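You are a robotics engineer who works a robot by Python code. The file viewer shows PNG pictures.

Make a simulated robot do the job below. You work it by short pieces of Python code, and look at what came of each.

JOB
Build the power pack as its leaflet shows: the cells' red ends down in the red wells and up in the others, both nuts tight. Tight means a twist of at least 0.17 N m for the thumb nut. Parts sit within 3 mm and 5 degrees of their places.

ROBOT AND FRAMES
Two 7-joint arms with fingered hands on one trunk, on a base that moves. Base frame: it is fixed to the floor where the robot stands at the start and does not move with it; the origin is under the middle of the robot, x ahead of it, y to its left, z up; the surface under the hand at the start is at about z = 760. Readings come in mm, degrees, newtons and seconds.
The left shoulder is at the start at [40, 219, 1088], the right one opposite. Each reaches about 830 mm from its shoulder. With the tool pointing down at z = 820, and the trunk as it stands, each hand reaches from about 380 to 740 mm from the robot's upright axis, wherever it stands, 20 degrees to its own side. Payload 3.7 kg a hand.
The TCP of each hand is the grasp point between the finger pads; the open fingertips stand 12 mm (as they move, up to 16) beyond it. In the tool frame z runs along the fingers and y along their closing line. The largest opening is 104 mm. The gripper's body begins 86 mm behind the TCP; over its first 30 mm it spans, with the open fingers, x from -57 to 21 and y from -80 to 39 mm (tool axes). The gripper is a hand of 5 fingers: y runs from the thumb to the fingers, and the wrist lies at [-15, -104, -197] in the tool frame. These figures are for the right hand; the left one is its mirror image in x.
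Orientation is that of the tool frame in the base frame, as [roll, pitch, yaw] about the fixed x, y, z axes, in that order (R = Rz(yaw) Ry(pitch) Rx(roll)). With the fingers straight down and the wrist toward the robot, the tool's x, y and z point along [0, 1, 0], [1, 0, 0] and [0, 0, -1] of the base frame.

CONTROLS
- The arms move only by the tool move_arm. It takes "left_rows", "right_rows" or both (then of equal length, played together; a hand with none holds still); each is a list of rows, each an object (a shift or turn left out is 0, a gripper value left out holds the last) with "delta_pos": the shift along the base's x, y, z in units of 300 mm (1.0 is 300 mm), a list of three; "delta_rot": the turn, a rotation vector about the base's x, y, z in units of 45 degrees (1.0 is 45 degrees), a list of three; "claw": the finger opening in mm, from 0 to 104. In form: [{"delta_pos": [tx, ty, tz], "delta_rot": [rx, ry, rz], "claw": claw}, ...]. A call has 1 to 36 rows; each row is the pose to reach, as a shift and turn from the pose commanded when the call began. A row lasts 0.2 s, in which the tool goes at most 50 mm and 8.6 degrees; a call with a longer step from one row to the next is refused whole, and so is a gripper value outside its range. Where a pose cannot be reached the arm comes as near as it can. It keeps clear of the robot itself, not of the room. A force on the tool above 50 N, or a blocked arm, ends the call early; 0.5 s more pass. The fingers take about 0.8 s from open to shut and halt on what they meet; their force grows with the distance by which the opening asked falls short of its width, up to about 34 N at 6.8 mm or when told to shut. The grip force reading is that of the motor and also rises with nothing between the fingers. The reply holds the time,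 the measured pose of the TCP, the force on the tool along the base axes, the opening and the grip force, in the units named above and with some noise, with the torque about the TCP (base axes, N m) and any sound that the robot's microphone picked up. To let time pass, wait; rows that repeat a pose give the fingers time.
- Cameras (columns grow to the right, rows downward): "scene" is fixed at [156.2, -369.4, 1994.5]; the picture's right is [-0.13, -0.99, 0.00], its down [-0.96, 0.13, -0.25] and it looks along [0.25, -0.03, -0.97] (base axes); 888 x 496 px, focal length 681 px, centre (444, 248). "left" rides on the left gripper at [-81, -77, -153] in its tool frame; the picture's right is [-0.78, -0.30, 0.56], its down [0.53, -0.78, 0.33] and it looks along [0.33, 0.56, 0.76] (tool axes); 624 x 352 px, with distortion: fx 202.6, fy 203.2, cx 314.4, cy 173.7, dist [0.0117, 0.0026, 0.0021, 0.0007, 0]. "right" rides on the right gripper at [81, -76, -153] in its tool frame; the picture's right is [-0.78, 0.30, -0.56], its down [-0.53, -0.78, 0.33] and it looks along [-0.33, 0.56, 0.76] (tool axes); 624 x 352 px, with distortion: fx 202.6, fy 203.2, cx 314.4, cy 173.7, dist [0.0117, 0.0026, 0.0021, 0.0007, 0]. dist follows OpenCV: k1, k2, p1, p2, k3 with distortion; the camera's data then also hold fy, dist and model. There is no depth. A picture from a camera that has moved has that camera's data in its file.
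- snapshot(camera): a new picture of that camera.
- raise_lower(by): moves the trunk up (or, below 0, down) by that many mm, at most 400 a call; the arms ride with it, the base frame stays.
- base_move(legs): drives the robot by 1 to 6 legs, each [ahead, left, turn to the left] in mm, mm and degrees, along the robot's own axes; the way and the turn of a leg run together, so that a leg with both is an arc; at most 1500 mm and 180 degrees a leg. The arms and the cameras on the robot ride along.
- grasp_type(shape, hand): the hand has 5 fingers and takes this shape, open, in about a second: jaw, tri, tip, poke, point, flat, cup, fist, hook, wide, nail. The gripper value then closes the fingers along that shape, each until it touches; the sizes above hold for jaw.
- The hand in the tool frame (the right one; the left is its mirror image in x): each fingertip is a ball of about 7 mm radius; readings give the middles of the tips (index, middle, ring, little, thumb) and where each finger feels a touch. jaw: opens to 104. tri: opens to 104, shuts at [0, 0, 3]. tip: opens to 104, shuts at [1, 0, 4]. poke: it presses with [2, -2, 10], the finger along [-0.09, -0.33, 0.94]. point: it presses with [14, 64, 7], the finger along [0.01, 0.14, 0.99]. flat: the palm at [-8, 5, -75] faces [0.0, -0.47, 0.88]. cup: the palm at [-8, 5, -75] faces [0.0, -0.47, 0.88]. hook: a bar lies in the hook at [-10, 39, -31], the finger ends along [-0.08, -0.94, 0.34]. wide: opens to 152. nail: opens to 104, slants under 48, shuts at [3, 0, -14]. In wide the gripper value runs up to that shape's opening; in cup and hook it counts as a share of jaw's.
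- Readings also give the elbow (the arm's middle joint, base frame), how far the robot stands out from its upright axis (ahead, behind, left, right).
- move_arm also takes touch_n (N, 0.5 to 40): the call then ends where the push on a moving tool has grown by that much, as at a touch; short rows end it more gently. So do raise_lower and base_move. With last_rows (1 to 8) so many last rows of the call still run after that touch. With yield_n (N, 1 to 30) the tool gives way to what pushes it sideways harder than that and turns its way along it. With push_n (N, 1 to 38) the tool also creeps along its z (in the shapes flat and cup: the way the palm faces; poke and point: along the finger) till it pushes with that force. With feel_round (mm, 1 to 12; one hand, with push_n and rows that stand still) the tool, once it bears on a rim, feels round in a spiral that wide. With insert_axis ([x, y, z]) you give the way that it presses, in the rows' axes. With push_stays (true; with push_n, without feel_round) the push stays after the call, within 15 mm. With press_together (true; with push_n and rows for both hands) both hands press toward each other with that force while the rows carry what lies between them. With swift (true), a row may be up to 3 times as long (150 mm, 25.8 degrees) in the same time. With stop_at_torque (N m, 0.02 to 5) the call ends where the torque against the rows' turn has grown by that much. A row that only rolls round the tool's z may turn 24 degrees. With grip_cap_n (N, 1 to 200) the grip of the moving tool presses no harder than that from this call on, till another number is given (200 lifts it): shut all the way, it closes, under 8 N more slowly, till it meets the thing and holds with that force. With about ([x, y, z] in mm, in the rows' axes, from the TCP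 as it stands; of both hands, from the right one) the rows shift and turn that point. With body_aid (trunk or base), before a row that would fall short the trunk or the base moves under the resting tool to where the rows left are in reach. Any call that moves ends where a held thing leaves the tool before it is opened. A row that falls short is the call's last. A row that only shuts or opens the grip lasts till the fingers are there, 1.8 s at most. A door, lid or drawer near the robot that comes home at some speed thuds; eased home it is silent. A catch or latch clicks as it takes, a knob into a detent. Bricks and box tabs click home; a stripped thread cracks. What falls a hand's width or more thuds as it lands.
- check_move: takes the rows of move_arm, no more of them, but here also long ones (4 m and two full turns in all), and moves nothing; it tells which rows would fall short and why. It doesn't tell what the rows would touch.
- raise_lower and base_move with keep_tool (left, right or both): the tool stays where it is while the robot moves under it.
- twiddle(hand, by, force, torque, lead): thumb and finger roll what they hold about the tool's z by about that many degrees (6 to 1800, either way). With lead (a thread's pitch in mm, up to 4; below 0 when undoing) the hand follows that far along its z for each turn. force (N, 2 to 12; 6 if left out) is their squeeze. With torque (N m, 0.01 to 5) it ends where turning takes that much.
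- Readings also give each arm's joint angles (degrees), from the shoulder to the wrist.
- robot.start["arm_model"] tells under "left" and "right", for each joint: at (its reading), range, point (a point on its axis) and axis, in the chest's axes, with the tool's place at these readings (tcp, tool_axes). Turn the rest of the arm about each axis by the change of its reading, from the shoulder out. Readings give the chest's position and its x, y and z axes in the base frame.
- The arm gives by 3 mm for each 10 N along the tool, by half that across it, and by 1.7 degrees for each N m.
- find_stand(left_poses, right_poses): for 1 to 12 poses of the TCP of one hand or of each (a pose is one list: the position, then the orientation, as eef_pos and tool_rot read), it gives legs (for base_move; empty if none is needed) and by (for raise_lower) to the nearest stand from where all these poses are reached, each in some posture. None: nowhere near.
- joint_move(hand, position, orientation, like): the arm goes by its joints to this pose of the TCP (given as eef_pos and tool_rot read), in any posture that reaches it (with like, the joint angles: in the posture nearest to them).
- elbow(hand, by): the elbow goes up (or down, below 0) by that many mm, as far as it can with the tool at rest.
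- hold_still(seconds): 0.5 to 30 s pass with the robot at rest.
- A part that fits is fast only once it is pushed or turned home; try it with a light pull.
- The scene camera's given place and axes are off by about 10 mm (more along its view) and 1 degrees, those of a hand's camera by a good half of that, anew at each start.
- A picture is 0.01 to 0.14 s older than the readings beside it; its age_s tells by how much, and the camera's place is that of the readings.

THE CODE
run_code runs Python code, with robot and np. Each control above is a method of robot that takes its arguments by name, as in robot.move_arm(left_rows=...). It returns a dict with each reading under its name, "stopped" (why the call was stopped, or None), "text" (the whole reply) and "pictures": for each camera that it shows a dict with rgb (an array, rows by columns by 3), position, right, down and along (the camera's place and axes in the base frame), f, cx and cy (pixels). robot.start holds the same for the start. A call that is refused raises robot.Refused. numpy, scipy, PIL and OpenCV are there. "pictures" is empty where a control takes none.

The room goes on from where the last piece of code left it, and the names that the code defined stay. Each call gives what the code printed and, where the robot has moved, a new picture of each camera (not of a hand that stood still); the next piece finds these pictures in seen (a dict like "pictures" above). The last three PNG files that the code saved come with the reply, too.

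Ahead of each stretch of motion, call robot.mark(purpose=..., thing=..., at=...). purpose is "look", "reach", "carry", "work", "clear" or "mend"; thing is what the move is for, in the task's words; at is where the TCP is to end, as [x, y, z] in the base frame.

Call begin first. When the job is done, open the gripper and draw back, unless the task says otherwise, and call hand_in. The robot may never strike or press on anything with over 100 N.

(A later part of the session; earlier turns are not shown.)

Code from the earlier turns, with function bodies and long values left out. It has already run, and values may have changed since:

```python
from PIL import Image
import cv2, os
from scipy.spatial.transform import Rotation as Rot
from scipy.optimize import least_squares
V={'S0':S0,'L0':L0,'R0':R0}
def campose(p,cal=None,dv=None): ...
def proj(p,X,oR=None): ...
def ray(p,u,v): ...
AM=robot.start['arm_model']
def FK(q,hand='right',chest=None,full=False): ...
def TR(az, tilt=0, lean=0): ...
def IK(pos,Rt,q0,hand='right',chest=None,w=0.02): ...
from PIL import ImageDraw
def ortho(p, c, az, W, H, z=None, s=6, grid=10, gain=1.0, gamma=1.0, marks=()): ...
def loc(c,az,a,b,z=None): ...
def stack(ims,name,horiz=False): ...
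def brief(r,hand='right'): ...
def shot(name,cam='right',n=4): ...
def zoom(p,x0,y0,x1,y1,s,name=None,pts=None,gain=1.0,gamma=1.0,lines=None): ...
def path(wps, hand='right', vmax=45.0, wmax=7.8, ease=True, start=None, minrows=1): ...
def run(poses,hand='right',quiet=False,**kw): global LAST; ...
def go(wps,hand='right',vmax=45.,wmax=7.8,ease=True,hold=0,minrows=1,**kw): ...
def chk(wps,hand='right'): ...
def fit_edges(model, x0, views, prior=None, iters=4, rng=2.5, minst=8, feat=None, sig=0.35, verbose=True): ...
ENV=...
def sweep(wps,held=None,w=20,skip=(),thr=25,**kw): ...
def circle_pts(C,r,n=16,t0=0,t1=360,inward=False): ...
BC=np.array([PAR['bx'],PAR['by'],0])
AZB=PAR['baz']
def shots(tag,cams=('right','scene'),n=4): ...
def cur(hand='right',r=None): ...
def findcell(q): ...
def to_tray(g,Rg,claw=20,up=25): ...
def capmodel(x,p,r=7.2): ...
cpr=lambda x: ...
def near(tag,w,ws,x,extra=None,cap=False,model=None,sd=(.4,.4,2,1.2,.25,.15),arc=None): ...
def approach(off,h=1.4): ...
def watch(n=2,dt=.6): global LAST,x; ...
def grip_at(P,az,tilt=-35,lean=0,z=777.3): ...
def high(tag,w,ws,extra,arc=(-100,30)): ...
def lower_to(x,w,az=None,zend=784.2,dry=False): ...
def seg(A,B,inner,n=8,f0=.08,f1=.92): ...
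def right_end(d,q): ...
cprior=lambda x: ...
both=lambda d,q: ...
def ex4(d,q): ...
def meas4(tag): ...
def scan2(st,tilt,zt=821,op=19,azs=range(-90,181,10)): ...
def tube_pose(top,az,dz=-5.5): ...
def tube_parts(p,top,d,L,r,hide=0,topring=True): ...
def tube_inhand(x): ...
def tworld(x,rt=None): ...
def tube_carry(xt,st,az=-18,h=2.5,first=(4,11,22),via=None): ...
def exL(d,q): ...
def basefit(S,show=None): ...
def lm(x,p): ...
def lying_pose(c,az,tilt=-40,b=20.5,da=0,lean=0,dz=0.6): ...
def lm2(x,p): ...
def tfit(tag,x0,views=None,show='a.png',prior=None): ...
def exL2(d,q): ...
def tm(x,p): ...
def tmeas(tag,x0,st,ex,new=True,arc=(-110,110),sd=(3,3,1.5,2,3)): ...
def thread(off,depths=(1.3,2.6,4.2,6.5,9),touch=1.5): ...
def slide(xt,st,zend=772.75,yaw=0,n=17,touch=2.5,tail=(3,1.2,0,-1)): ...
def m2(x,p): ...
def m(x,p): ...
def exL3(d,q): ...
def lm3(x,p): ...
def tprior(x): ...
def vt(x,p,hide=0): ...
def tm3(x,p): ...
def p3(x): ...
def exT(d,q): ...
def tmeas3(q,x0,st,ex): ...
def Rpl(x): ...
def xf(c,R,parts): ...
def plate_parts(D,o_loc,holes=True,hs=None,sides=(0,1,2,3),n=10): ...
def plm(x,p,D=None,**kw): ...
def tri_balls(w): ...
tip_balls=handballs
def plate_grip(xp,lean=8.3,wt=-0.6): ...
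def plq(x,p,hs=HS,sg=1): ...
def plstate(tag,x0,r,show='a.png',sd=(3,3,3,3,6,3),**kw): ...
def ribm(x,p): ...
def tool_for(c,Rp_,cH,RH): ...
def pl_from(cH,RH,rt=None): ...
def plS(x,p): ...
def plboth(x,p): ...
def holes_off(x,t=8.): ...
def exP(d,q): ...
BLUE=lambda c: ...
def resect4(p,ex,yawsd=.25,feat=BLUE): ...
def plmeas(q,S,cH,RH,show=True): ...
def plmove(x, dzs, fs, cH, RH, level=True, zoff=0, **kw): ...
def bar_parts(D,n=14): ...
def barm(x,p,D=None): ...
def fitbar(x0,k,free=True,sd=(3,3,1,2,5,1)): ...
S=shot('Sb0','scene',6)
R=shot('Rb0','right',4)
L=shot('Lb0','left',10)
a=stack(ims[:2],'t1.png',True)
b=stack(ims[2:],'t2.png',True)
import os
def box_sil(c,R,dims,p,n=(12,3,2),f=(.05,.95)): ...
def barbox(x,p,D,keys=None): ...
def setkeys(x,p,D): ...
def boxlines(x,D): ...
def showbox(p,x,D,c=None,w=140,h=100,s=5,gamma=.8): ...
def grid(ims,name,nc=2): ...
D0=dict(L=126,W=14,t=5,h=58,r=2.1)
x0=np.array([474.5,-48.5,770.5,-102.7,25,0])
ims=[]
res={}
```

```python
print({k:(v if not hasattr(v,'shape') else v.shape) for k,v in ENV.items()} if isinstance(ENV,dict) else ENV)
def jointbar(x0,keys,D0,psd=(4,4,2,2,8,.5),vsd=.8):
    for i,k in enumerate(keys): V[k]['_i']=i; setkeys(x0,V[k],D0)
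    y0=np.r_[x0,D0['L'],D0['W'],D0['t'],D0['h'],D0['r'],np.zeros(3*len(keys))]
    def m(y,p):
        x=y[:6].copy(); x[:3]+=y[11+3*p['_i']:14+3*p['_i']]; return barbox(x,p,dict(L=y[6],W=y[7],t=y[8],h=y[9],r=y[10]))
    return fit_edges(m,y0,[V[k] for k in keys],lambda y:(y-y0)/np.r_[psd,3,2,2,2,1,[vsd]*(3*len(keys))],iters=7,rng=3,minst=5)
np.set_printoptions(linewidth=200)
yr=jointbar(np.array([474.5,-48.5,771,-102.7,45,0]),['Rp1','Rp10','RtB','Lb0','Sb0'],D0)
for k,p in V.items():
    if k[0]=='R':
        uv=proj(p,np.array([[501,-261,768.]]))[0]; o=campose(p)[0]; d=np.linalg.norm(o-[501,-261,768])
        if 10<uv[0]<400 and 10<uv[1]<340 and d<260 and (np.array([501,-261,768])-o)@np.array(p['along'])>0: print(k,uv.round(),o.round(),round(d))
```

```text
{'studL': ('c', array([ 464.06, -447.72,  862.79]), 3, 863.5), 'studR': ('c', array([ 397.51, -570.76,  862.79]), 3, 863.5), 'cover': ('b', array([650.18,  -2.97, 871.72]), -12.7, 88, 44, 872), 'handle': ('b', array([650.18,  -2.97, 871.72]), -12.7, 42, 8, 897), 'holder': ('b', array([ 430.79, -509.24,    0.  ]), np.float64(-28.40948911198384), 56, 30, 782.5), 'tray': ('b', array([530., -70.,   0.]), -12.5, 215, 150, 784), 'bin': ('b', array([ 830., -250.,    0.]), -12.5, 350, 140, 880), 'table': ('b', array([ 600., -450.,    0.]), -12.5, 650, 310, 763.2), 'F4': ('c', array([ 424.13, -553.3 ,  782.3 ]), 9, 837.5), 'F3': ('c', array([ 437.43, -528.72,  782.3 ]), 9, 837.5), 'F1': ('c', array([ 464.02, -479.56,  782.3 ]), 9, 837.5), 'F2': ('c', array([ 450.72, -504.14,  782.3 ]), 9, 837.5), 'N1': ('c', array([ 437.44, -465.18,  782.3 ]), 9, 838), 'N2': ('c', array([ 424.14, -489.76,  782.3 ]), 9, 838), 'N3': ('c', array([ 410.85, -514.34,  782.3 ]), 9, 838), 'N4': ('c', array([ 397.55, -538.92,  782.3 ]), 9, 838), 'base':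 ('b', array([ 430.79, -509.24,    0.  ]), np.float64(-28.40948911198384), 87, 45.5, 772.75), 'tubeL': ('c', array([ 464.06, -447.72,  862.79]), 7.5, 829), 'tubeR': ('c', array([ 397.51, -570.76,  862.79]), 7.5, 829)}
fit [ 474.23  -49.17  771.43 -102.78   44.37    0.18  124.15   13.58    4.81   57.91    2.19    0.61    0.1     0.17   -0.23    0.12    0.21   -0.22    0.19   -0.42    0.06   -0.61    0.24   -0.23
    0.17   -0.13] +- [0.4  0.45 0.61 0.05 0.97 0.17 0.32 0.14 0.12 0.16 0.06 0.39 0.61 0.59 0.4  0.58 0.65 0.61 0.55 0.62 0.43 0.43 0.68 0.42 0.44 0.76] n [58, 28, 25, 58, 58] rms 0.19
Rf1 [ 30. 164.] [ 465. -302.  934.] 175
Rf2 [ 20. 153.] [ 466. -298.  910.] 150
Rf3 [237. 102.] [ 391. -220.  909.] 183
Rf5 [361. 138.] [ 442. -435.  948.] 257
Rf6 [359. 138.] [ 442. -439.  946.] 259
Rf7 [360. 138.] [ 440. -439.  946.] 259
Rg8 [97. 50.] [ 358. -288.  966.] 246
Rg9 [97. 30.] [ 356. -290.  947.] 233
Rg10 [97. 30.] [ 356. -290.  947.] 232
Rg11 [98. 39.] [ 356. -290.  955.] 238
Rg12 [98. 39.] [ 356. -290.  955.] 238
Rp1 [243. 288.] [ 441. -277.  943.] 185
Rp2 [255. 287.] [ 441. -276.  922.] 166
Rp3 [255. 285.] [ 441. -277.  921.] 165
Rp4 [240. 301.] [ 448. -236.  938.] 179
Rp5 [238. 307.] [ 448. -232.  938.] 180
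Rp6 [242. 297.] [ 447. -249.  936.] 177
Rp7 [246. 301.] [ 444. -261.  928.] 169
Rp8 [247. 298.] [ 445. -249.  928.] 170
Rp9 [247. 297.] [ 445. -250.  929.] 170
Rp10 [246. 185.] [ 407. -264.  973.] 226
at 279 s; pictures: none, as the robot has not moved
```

```python
DB=dict(L=124.3,W=13.8,t=4.9,h=58,r=2.15)
yb=jointbar(np.array([501,-261.2,766.5,-13.4,0,0]),['Rf3','Rg9','Rp1','Rp2','Rp10','Sb0'],DB,psd=(4,4,2,2,3,.5))
ims=[showbox(V[k],yb[:6],DB,w=210,h=150,s=3.3) for k in ['Rf3','Rg9','Rp1','Rp2','Rp10','Sb0']]
grid(ims,'a.png')
ims=[ortho(V[k],yb[:3],yb[3],100,100,z=z,s=7,gamma=.8) for k,z in (('Rp1',765),('Rp1',784),('Rf3',765),('Rf3',784))]; grid(ims,'b.png')
```

```text
fit [ 500.66 -261.41  767.62  -13.63    0.72   -0.25  124.71   13.1     1.48   58.19    2.33   -1.32   -1.25   -0.25   -0.16    0.     -0.38    1.02    0.4    -0.15    0.49    1.      0.23   -0.59
   -0.49    0.62    0.55    0.33    0.11] +- [0.44 0.33 0.7  0.03 1.27 0.15 0.44 0.07 0.25 0.2  0.03 0.37 0.37 0.46 0.46 0.36 0.66 0.36 0.33 0.44 0.36 0.33 0.43 0.36 0.34 0.6  0.41 0.35 0.78] n [58, 38, 58, 58, 38, 58] rms 0.23
at 279 s; pictures: a.png, b.png
```

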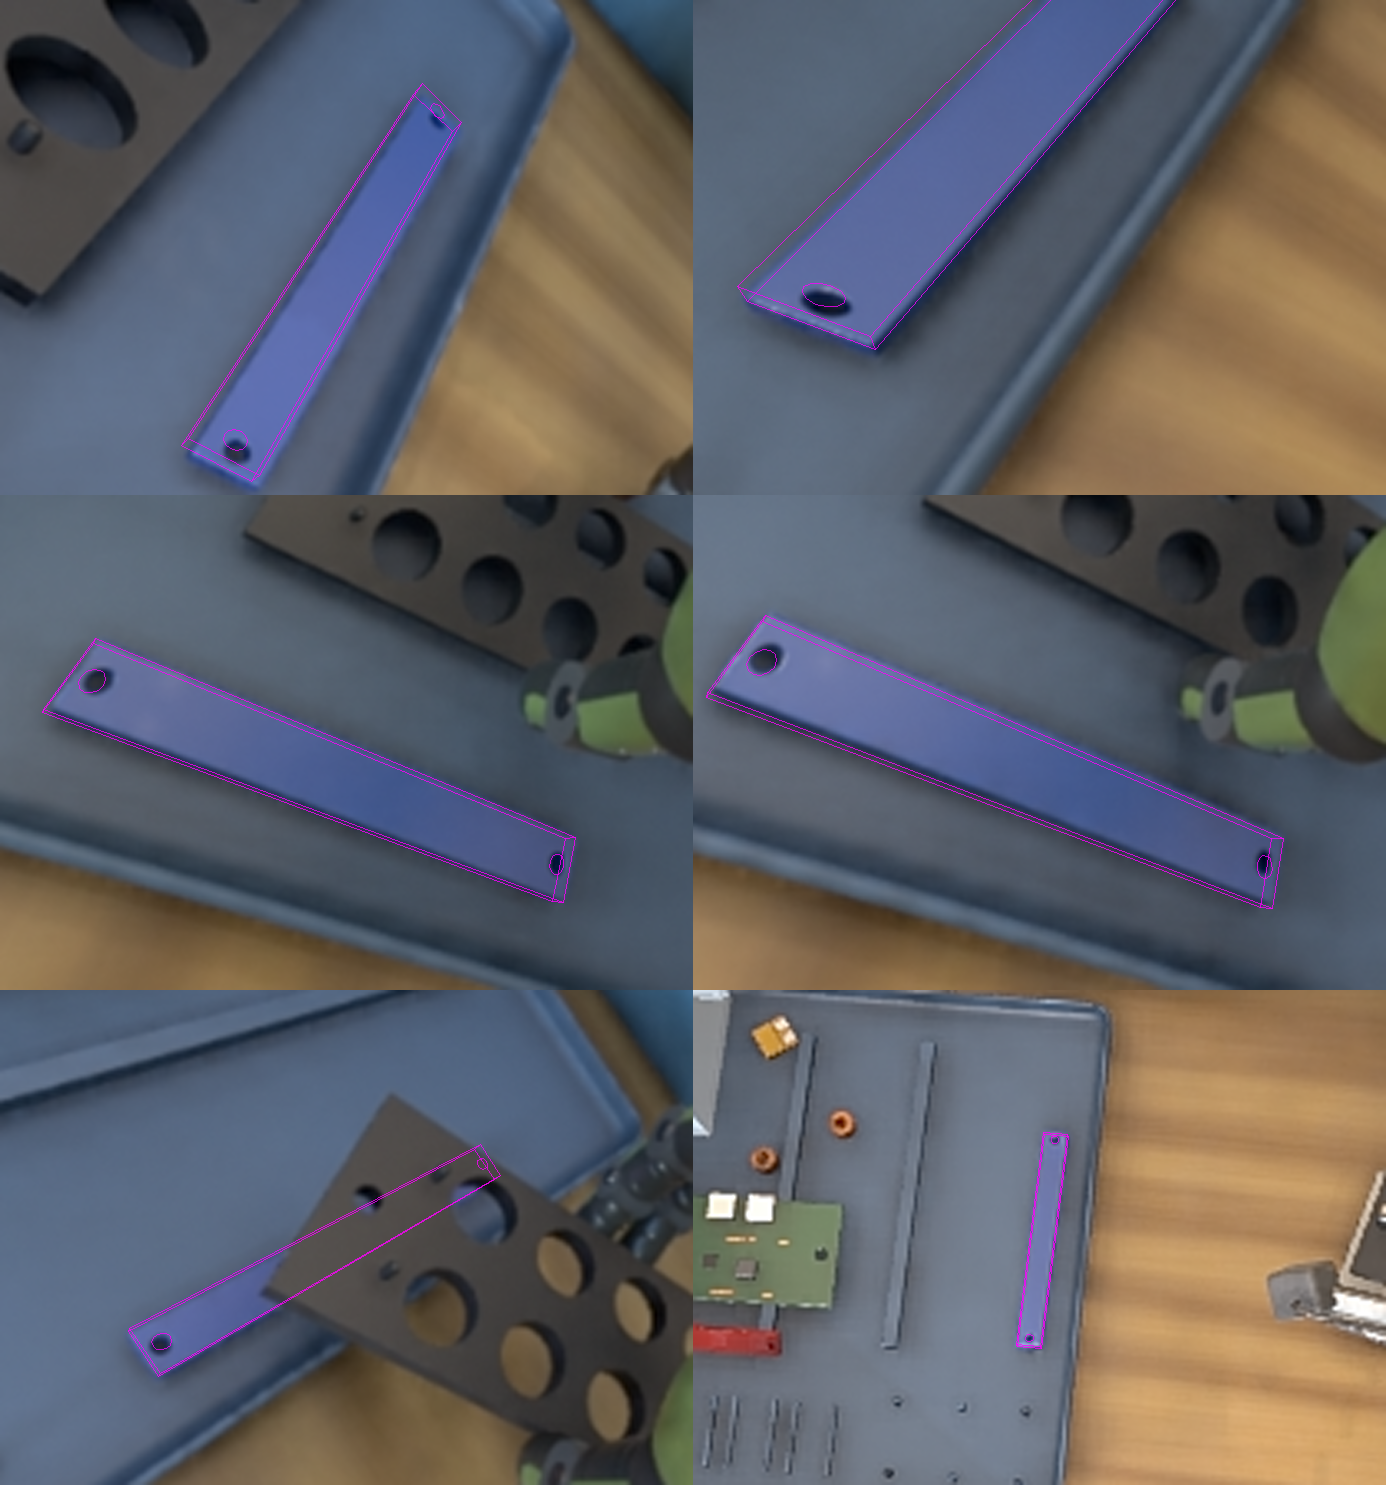

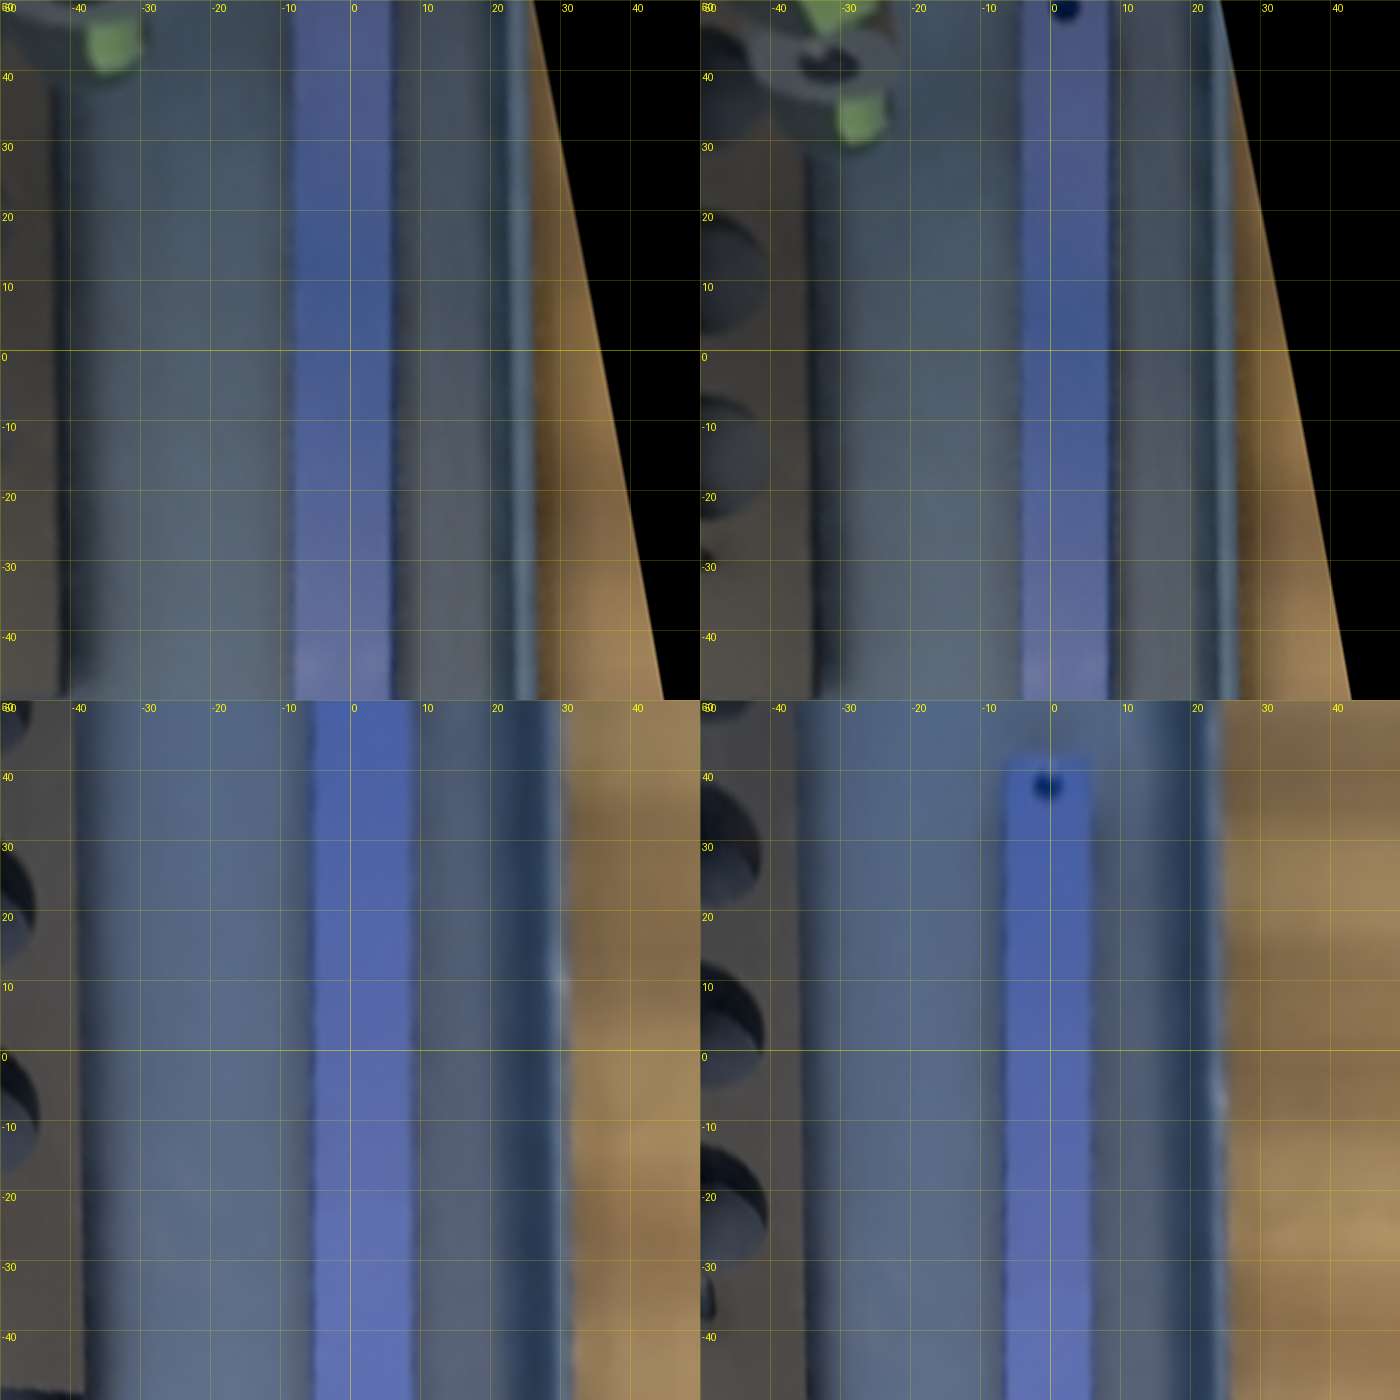

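```python
p,R=cur(); robot.mark(purpose='clear',thing='top plate',at=list(map(float,(p+[0,0,48]).round())))
r=run([(p,R,72),(p+[0,0,6],R,72),(p+[0,0,22],R,80),(p+[0,0,40],R,90),(p+[0,0,48],R,96)])
robot.mark(purpose='reach',thing='blue bus bar',at=[500,-300,780])
r=robot.grasp_type(shape='nail',hand='right'); LAST=r; brief(r); print(r['right_fingertips'])
Rv,S=shots('b1',n=6)
zoom(Rv,150,120,450,340,4.5,'a.png',gamma=.7); zoom(S,440,190,620,320,7,'b.png',gamma=.8)
```

```text
t 281.1 stopped: None | pos [428.4, -510.9, 882.6] rot [179.2, -0.2, 61.6] F [1.2, 0.0, -0.2] T [0.02, -0.05, 0.02] w 96.8 gf 0.0
  q [119.3, 91.9, -103.9, 108.6, 67.5, -77.7, 45.1] tips [9.0, 53.3, 5.0] [0.0, -54.9, 3.2] chest [1.3, -2.2, 1004.0]
  >> right joints allow a turn about the tool's z of: [140.0, -140.0]
t 282.0 stopped: None | pos [428.4, -510.5, 882.7] rot [179.1, -0.2, 61.6] F [0.5, 0.5, 0.1] T [0.02, 0.0, 0.02] w 94.2 gf 0.0
  q [119.3, 91.9, -103.8, 108.7, 67.4, -77.7, 45.2] tips [-0.4, 53.9, 4.0] [-0.3, -58.7, 1.2] chest [1.3, -2.1, 1004.0]
[[-0.4, 53.9, 4.0], [-8.8, -3.5, -41.5], [-24.9, -6.8, -56.1], [-36.5, -7.9, -61.7], [-0.3, -58.7, 1.2]]
at 288 s; pictures: scene, right, a.png, b.png
```

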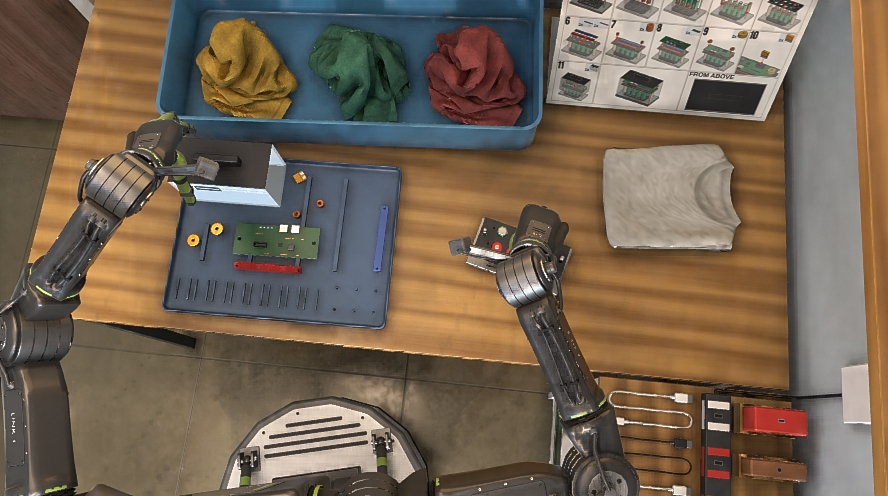

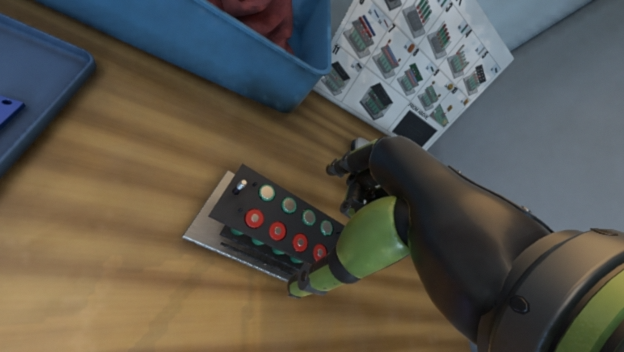

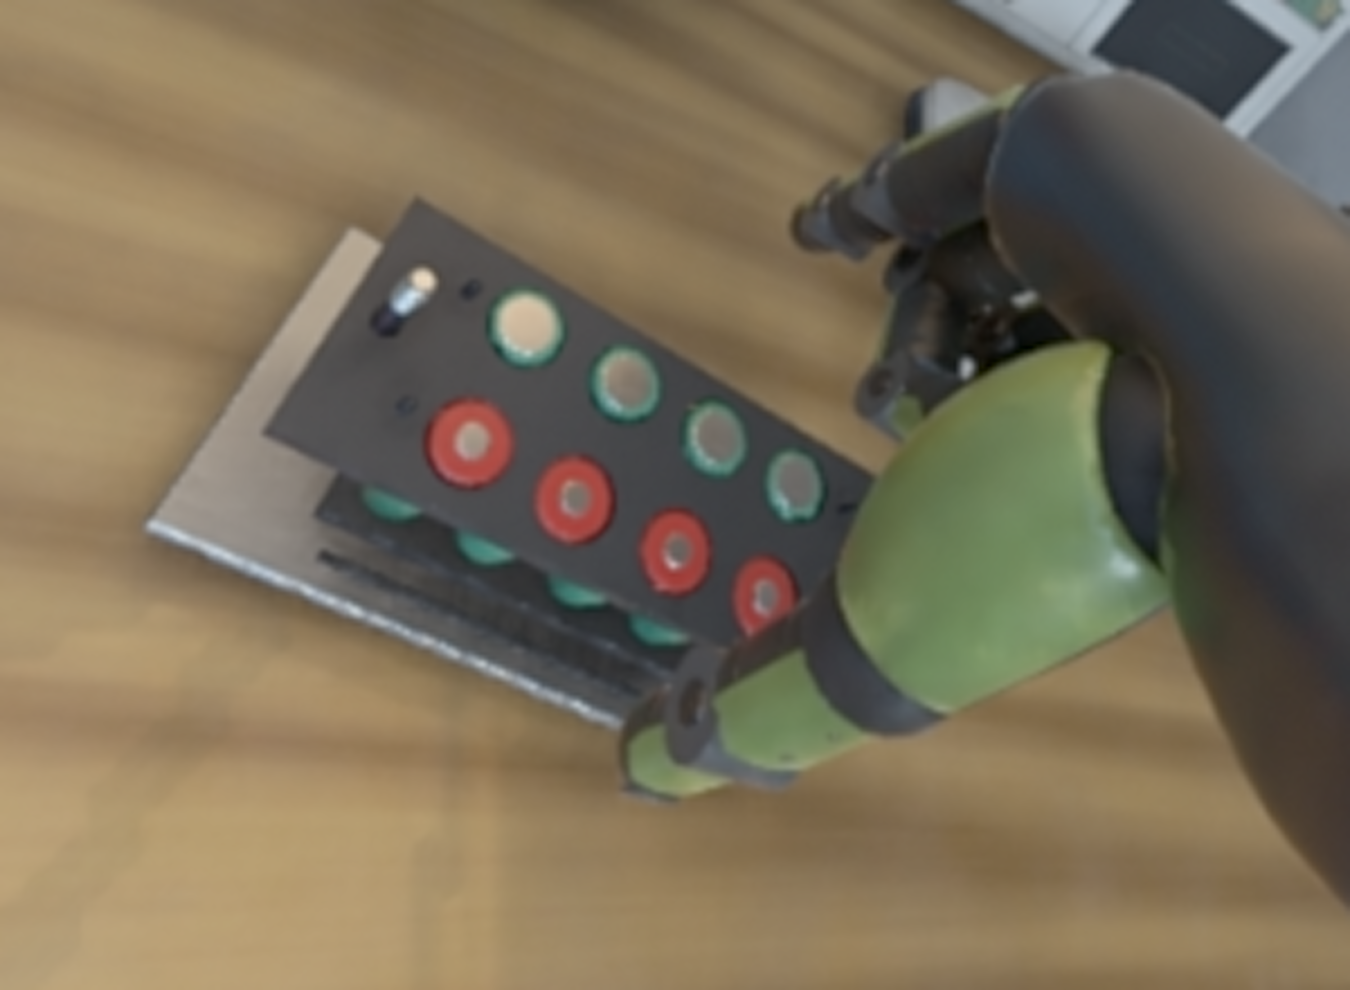

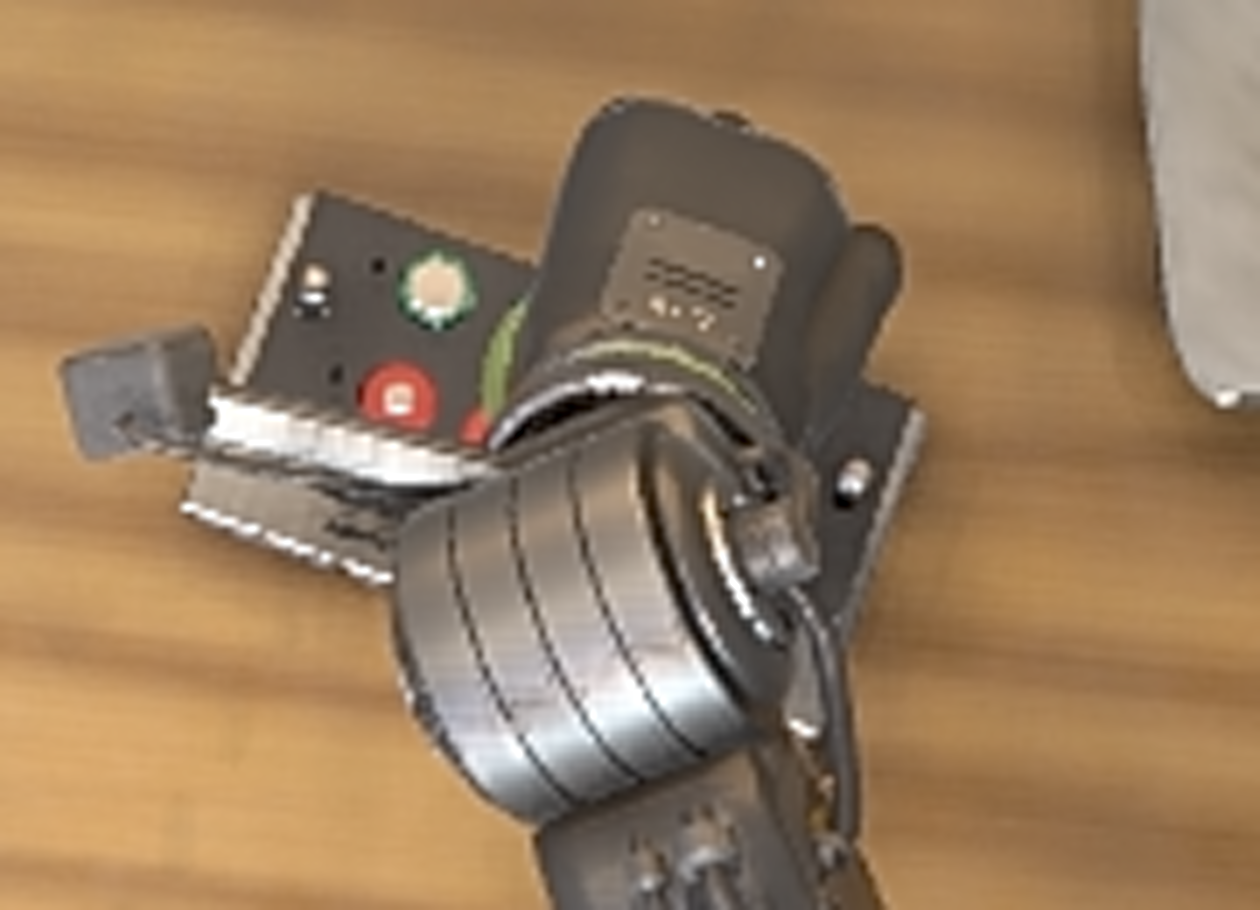

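```python
handballs=tip_balls
ENV['plate']=('b',np.r_[BC[:2],0],AZB,79,30,843)
xb=np.array([500.7,-261.4,767.3,-13.63,0,0])
Rg=TR(xb[3]+90,0,-4)
idx=np.array([0,34.8,4.])
tip=loc(xb[:3],xb[3],12.5,0,796)
g=tip-Rg@idx; print(g)
p,R=cur()
wps=[(p+[22,70,8],TR(0,0,0),70),(np.r_[g[:2]+[-12,-30],850],TR(55,0,-2),56),(g,Rg,56)]
sweep(wps,w=70,skip=('tray',)); chk(wps)
q=np.array(LAST['right_joint angles'],float)
for ps in path(wps)[::3]+[(g,Rg,0)]:
    q,e1,e2,m=IK(ps[0],ps[1],q,chest=LAST['chest position']); print(q.round(),round(e1,1),round(m))
```

```text
[ 489.64 -307.01  802.42]
clear {} rows 15
every row is in reach
[ 15. 103. -11. 108.  77. -62.  46.] 0.0 36
[ -2. 101.   8. 107.  89. -58.  23.] 0.0 37
[-19. 106.  21. 103. 106. -52.  -3.] 0.0 41
[-36. 112.  32.  98. 125. -50. -32.] 0.0 30
[-51. 120.  40.  90. 139. -54. -60.] 0.1 15
[-59. 125.  42.  85. 144. -57. -72.] 0.1 7
at 291 s; pictures: scene
```

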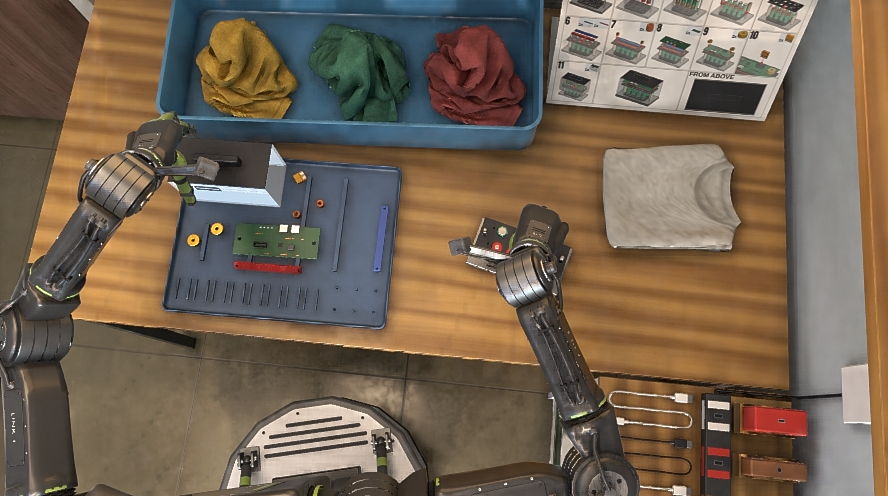

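```python
def follow(wps,q=None,chest=None,hand='right',start=None,every=4):
    q=np.array(LAST[hand+'_joint angles'],float) if q is None else np.array(q,float); chest=LAST['chest position'] if chest is None else chest
    lo,hi=np.array(AM[hand]['range']).T; ps=path(wps,hand,vmax=15,wmax=3,ease=False,start=start)
    for k,(P,Rt,_) in enumerate(ps):
        q0=q.copy()
        def f(q):
            p,R=FK(q,hand,chest); return np.r_[(p-P)/200,Rot.from_matrix(R@Rt.T).as_rotvec(),.0003*(q-q0)]
        s=least_squares(f,np.clip(q,lo+3.1,hi-3.1),bounds=(lo+3,hi-3),max_nfev=30); q=s.x
        if k%(len(ps)//every or 1)==0 or k==len(ps)-1:
            p,R,pts,axs=FK(q,hand,chest,True); cam=p+R@[81,-76,-153]; e,w=pts[3],pts[5]; t=np.clip((cam-e)@(w-e)/((w-e)@(w-e)),0,1)
            print(q.round(),'err',round(np.linalg.norm(s.fun[:3])*200,1),'elbow',e.round(),'cam-forearm',round(np.linalg.norm(cam-e-t*(w-e))))
    return q
print(np.array(AM['right']['range']).T, LAST['right_elbow'])
q=follow(wps)
```

```text
[[ -66.  -23. -147.    2. -164. -115. -172.]
 [ 170.  147.  147.  144.  164.  115.  172.]] [49.6, -537.6, 1006.3]
[ 119.   92. -104.  108.   69.  -76.   43.] err 0.0 elbow [  51. -537. 1006.] cam-forearm 109
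[ 119.   88. -104.  107.   82.  -69.   22.] err 0.0 elbow [  71. -535. 1017.] cam-forearm 109
[ 116.   82. -105.  103.   97.  -64.   -2.] err 0.0 elbow [  98. -531. 1028.] cam-forearm 109
[ 110.   75. -105.   97.  112.  -62.  -29.] err 0.0 elbow [ 137. -520. 1036.] cam-forearm 106
[ 102.   65. -104.   87.  122.  -66.  -55.] err 0.0 elbow [ 190. -498. 1033.] cam-forearm 93
[ 100.   62. -104.   85.  124.  -67.  -61.] err 0.0 elbow [ 205. -490. 1029.] cam-forearm 88
at 291 s; pictures: none, as the robot has not moved
```

```python
robot.mark(purpose='reach',thing='blue bus bar',at=list(map(float,g.round())))
r=go(wps,hold=0); Rv,S=shots('b2',n=5)
def tips(r=None,hand='right'):
    r=LAST if r is None else r; p,R=cur(hand); T=np.array(r[hand+'_fingertips']); return p+T[0]@R.T,p+T[4]@R.T
def fitflat(x0,p,D,sd=(4,4,.3,2,.3,.3),rng=3.5,verbose=True,feat=None):
    x0=np.array(x0,float); return fit_edges(lambda x,q:xf(np.array(x[:3]),Rpl(x),bar_parts(D)),x0,[p],lambda x:(x-x0)/np.array(sd),iters=7,rng=rng,minst=5,verbose=verbose,feat=feat)
ti,tt=tips(); print(ti,tt)
xt=fitflat([500.7,-261.4,768.6,-13.63,0,0],Rv,DB)
ea=np.array([np.sin(np.radians(xt[3])),-np.cos(np.radians(xt[3])),0]); eb=np.array([np.cos(np.radians(xt[3])),np.sin(np.radians(xt[3])),0])
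print('index rel',(ti-xt[:3])@ea,(ti-xt[:3])@eb,ti[2])
zoom(Rv,130,90,430,300,4.5,'a.png',gamma=.7,pts={'i':ti,'t':tt,'f':np.r_[ti[:2],765]},lines=boxlines(np.r_[xt[:2],xt[2]-2,xt[3:]],dict(DB,t=4)))
```

```text
t 295.0 stopped: None | pos [490.2, -305.3, 804.1] rot [-176.3, 0.1, 166.3] F [-0.3, 0.0, -0.3] T [-0.03, 0.01, 0.0] w 55.1 gf 0.2
  q [101.2, 62.0, -105.0, 85.5, 124.1, -66.9, -60.8] tips [0.0, 34.1, -8.0] [-0.1, -35.7, -9.1] chest [1.9, -3.1, 1003.6]
  >> right joints allow a turn about the tool's z of: [210.0, -120.0]
[ 499.04 -271.45  809.3 ] [ 482.78 -339.1   815.01]
fit [ 501.9  -258.93  768.36  -13.35   -0.05    0.32] +- [0.18 0.18 0.28 0.21 0.29 0.26] n [48] rms 0.33
index rel 12.843048008469014 0.10324772608131515 809.3004167219921
at 295 s; pictures: scene, right, a.png
```

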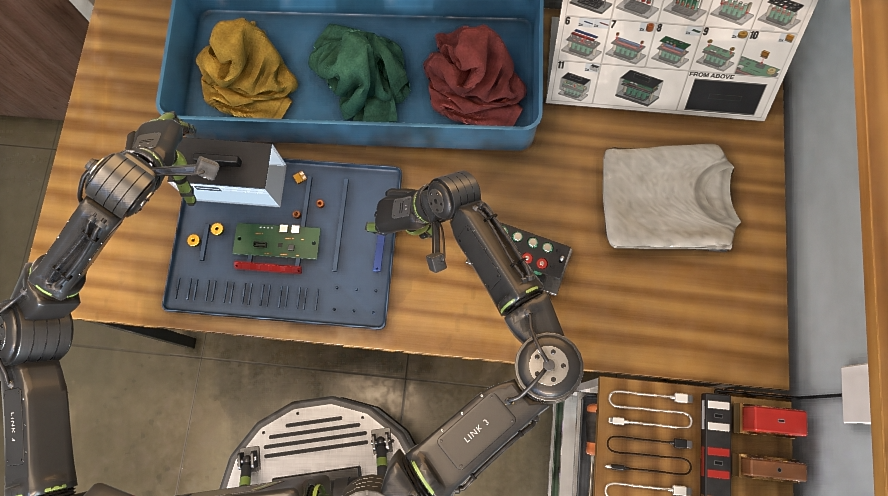

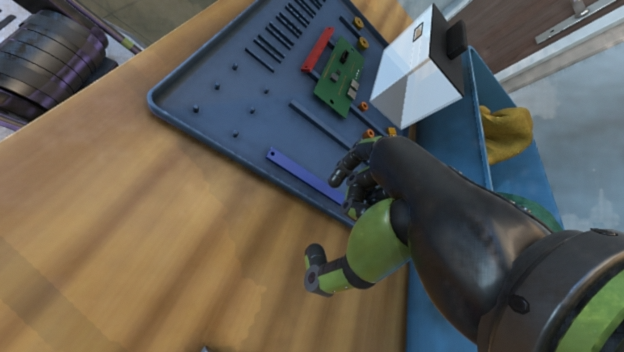

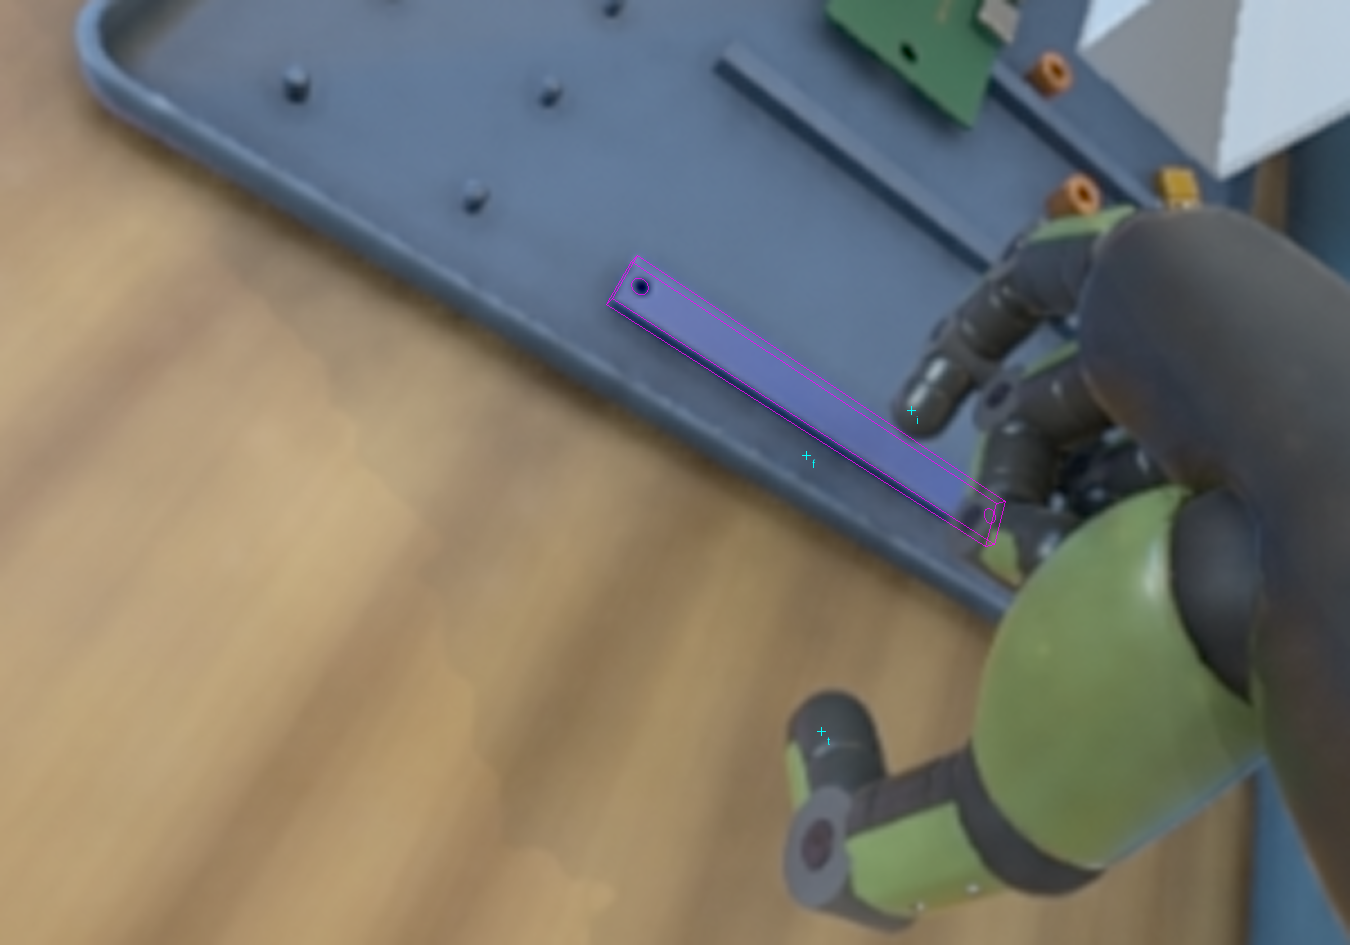

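```python
def bptool(p,u,v,x):
    o,d=ray(p,u,v); t,R=p['rt']; o=R.T@(o-t); d=R.T@d; return o+d*(x-o[0])/d[0]
Z=lambda X,Y:(130+(X+.5)/4.5-.5,90+(Y+.5)/4.5-.5)
for n,(X,Y,x) in dict(thIP=(818,845,8),thIPlow=(783,860,8),thtip=(832,735,0),thtipend=(832,690,0),thnail=(785,742,0),thback=(800,900,4),thMCP=(1000,830,0),idxtip=(922,408,0),idxDIP=(955,345,4),idxPIP=(1030,260,3),midPIP=(998,398,-3),midDIP=(975,520,-3),midlow=(970,455,-9)).items(): print(n,bptool(Rv,*Z(X,Y),x).round(1))
# side view of the hand: rectified on the tool plane x=0
def toolview(p,x=0,y0=-70,y1=70,z0=-70,z1=30,s=9,gamma=.6):
    t,R=p['rt']; ys=y0+(np.arange((y1-y0)*s)+.5)/s; zs=z0+(np.arange((z1-z0)*s)+.5)/s; Y,Zz=np.meshgrid(ys,zs)
    X=np.stack([np.full_like(Y,x),Y,Zz],-1).reshape(-1,3)@R.T+t; uv=proj(p,X).reshape(len(zs),len(ys),2).astype(np.float32)
    im=cv2.remap(p['f32'],uv[...,0],uv[...,1],cv2.INTER_CUBIC); im=Image.fromarray((np.clip(im/255,0,1)**gamma*255).astype(np.uint8)); d=ImageDraw.Draw(im,'RGBA')
    for k in range(y0,y1,10): d.line([(k-y0)*s,0,(k-y0)*s,im.height],fill=(255,255,0,50)); d.text(((k-y0)*s+2,2),str(k),fill=(255,255,0))
    for k in range(z0,z1,10): d.line([0,(k-z0)*s,im.width,(k-z0)*s],fill=(255,255,0,50)); d.text((2,(k-z0)*s+2),str(k),fill=(255,255,0))
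    return im
toolview(Rv).save('a.png'); print(LAST['right_fingertips'])
```

```text
thIP [  8.  -55.8 -30.4]
thIPlow [  8.  -58.2 -22.3]
thtip [  0.  -36.5 -12.9]
thtipend [  0.  -28.3  -8.7]
thnail [  0.  -37.1   2.2]
thback [  4.  -62.1 -23.3]
thMCP [  0.  -50.1 -57.5]
idxtip [  0.   33.3 -12. ]
idxDIP [  4.   42.3 -24.3]
idxPIP [  3.   57.4 -41.5]
midPIP [ -3.   29.4 -33.3]
midDIP [ -3.    1.7 -34.7]
midlow [ -9.   23.9 -20.3]
[[0.0, 34.1, -8.0], [-9.4, -3.2, -47.3], [-25.1, -6.8, -55.0], [-36.0, -7.2, -61.9], [-0.1, -35.7, -9.1]]
at 295 s; pictures: a.png
```

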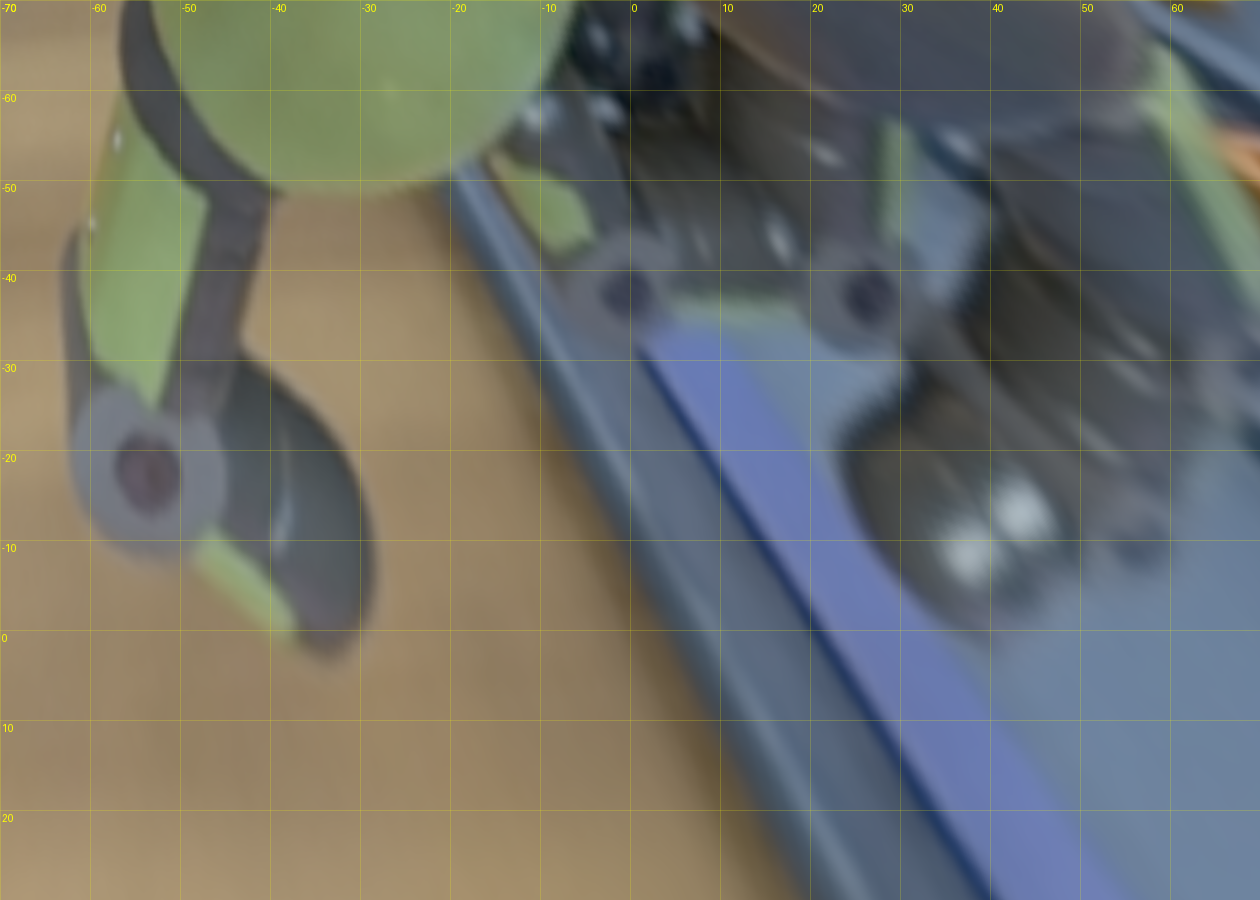

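```python
p,R=cur(); bc=xt[:3].copy()
idx=np.array([-.3,50.,3.8]); tipA=bc+12.8*ea; tipA[2]=793
g=tipA-R@idx
r=run([(p+(g-p)*.6+[0,0,2],R,87),(g,R,87)])
ti,tt=tips(); print('index',(ti-bc)@ea,(ti-bc)@eb,ti[2],'thumb',tt)
Rv=shots('b3',('right',),4)[0]
xt2=fitflat(xt,Rv,DB); print('index rel',(ti-xt2[:3])@ea,(ti-xt2[:3])@eb)
zoom(Rv,130,90,430,300,4.5,'a.png',gamma=.7,pts={'i':ti,'t':tt,'f':np.r_[ti[:2],765]})
```

```text
t 295.8 stopped: None | pos [486.4, -322.2, 799.3] rot [-176.2, -0.1, 166.2] F [-0.2, 0.1, -0.1] T [0.01, -0.01, 0.02] w 88.3 gf 0.0
  q [100.5, 63.6, -104.6, 84.9, 124.2, -67.9, -62.8] tips [-1.0, 50.9, 4.3] [0.1, -50.7, 3.4] chest [1.9, -3.1, 1003.6]
  >> right joints allow a turn about the tool's z of: [210.0, -120.0]
index 14.079714670294733 0.6390291168505461 791.1858634844714 thumb [ 474.18 -370.96  798.71]
fit [ 500.58 -260.92  768.2   -13.18   -0.04    0.54] +- [0.19 0.21 0.28 0.24 0.29 0.26] n [48] rms 0.35
index rel 11.846523914900722 1.4664604930875016
at 296 s; pictures: scene, right, a.png
```

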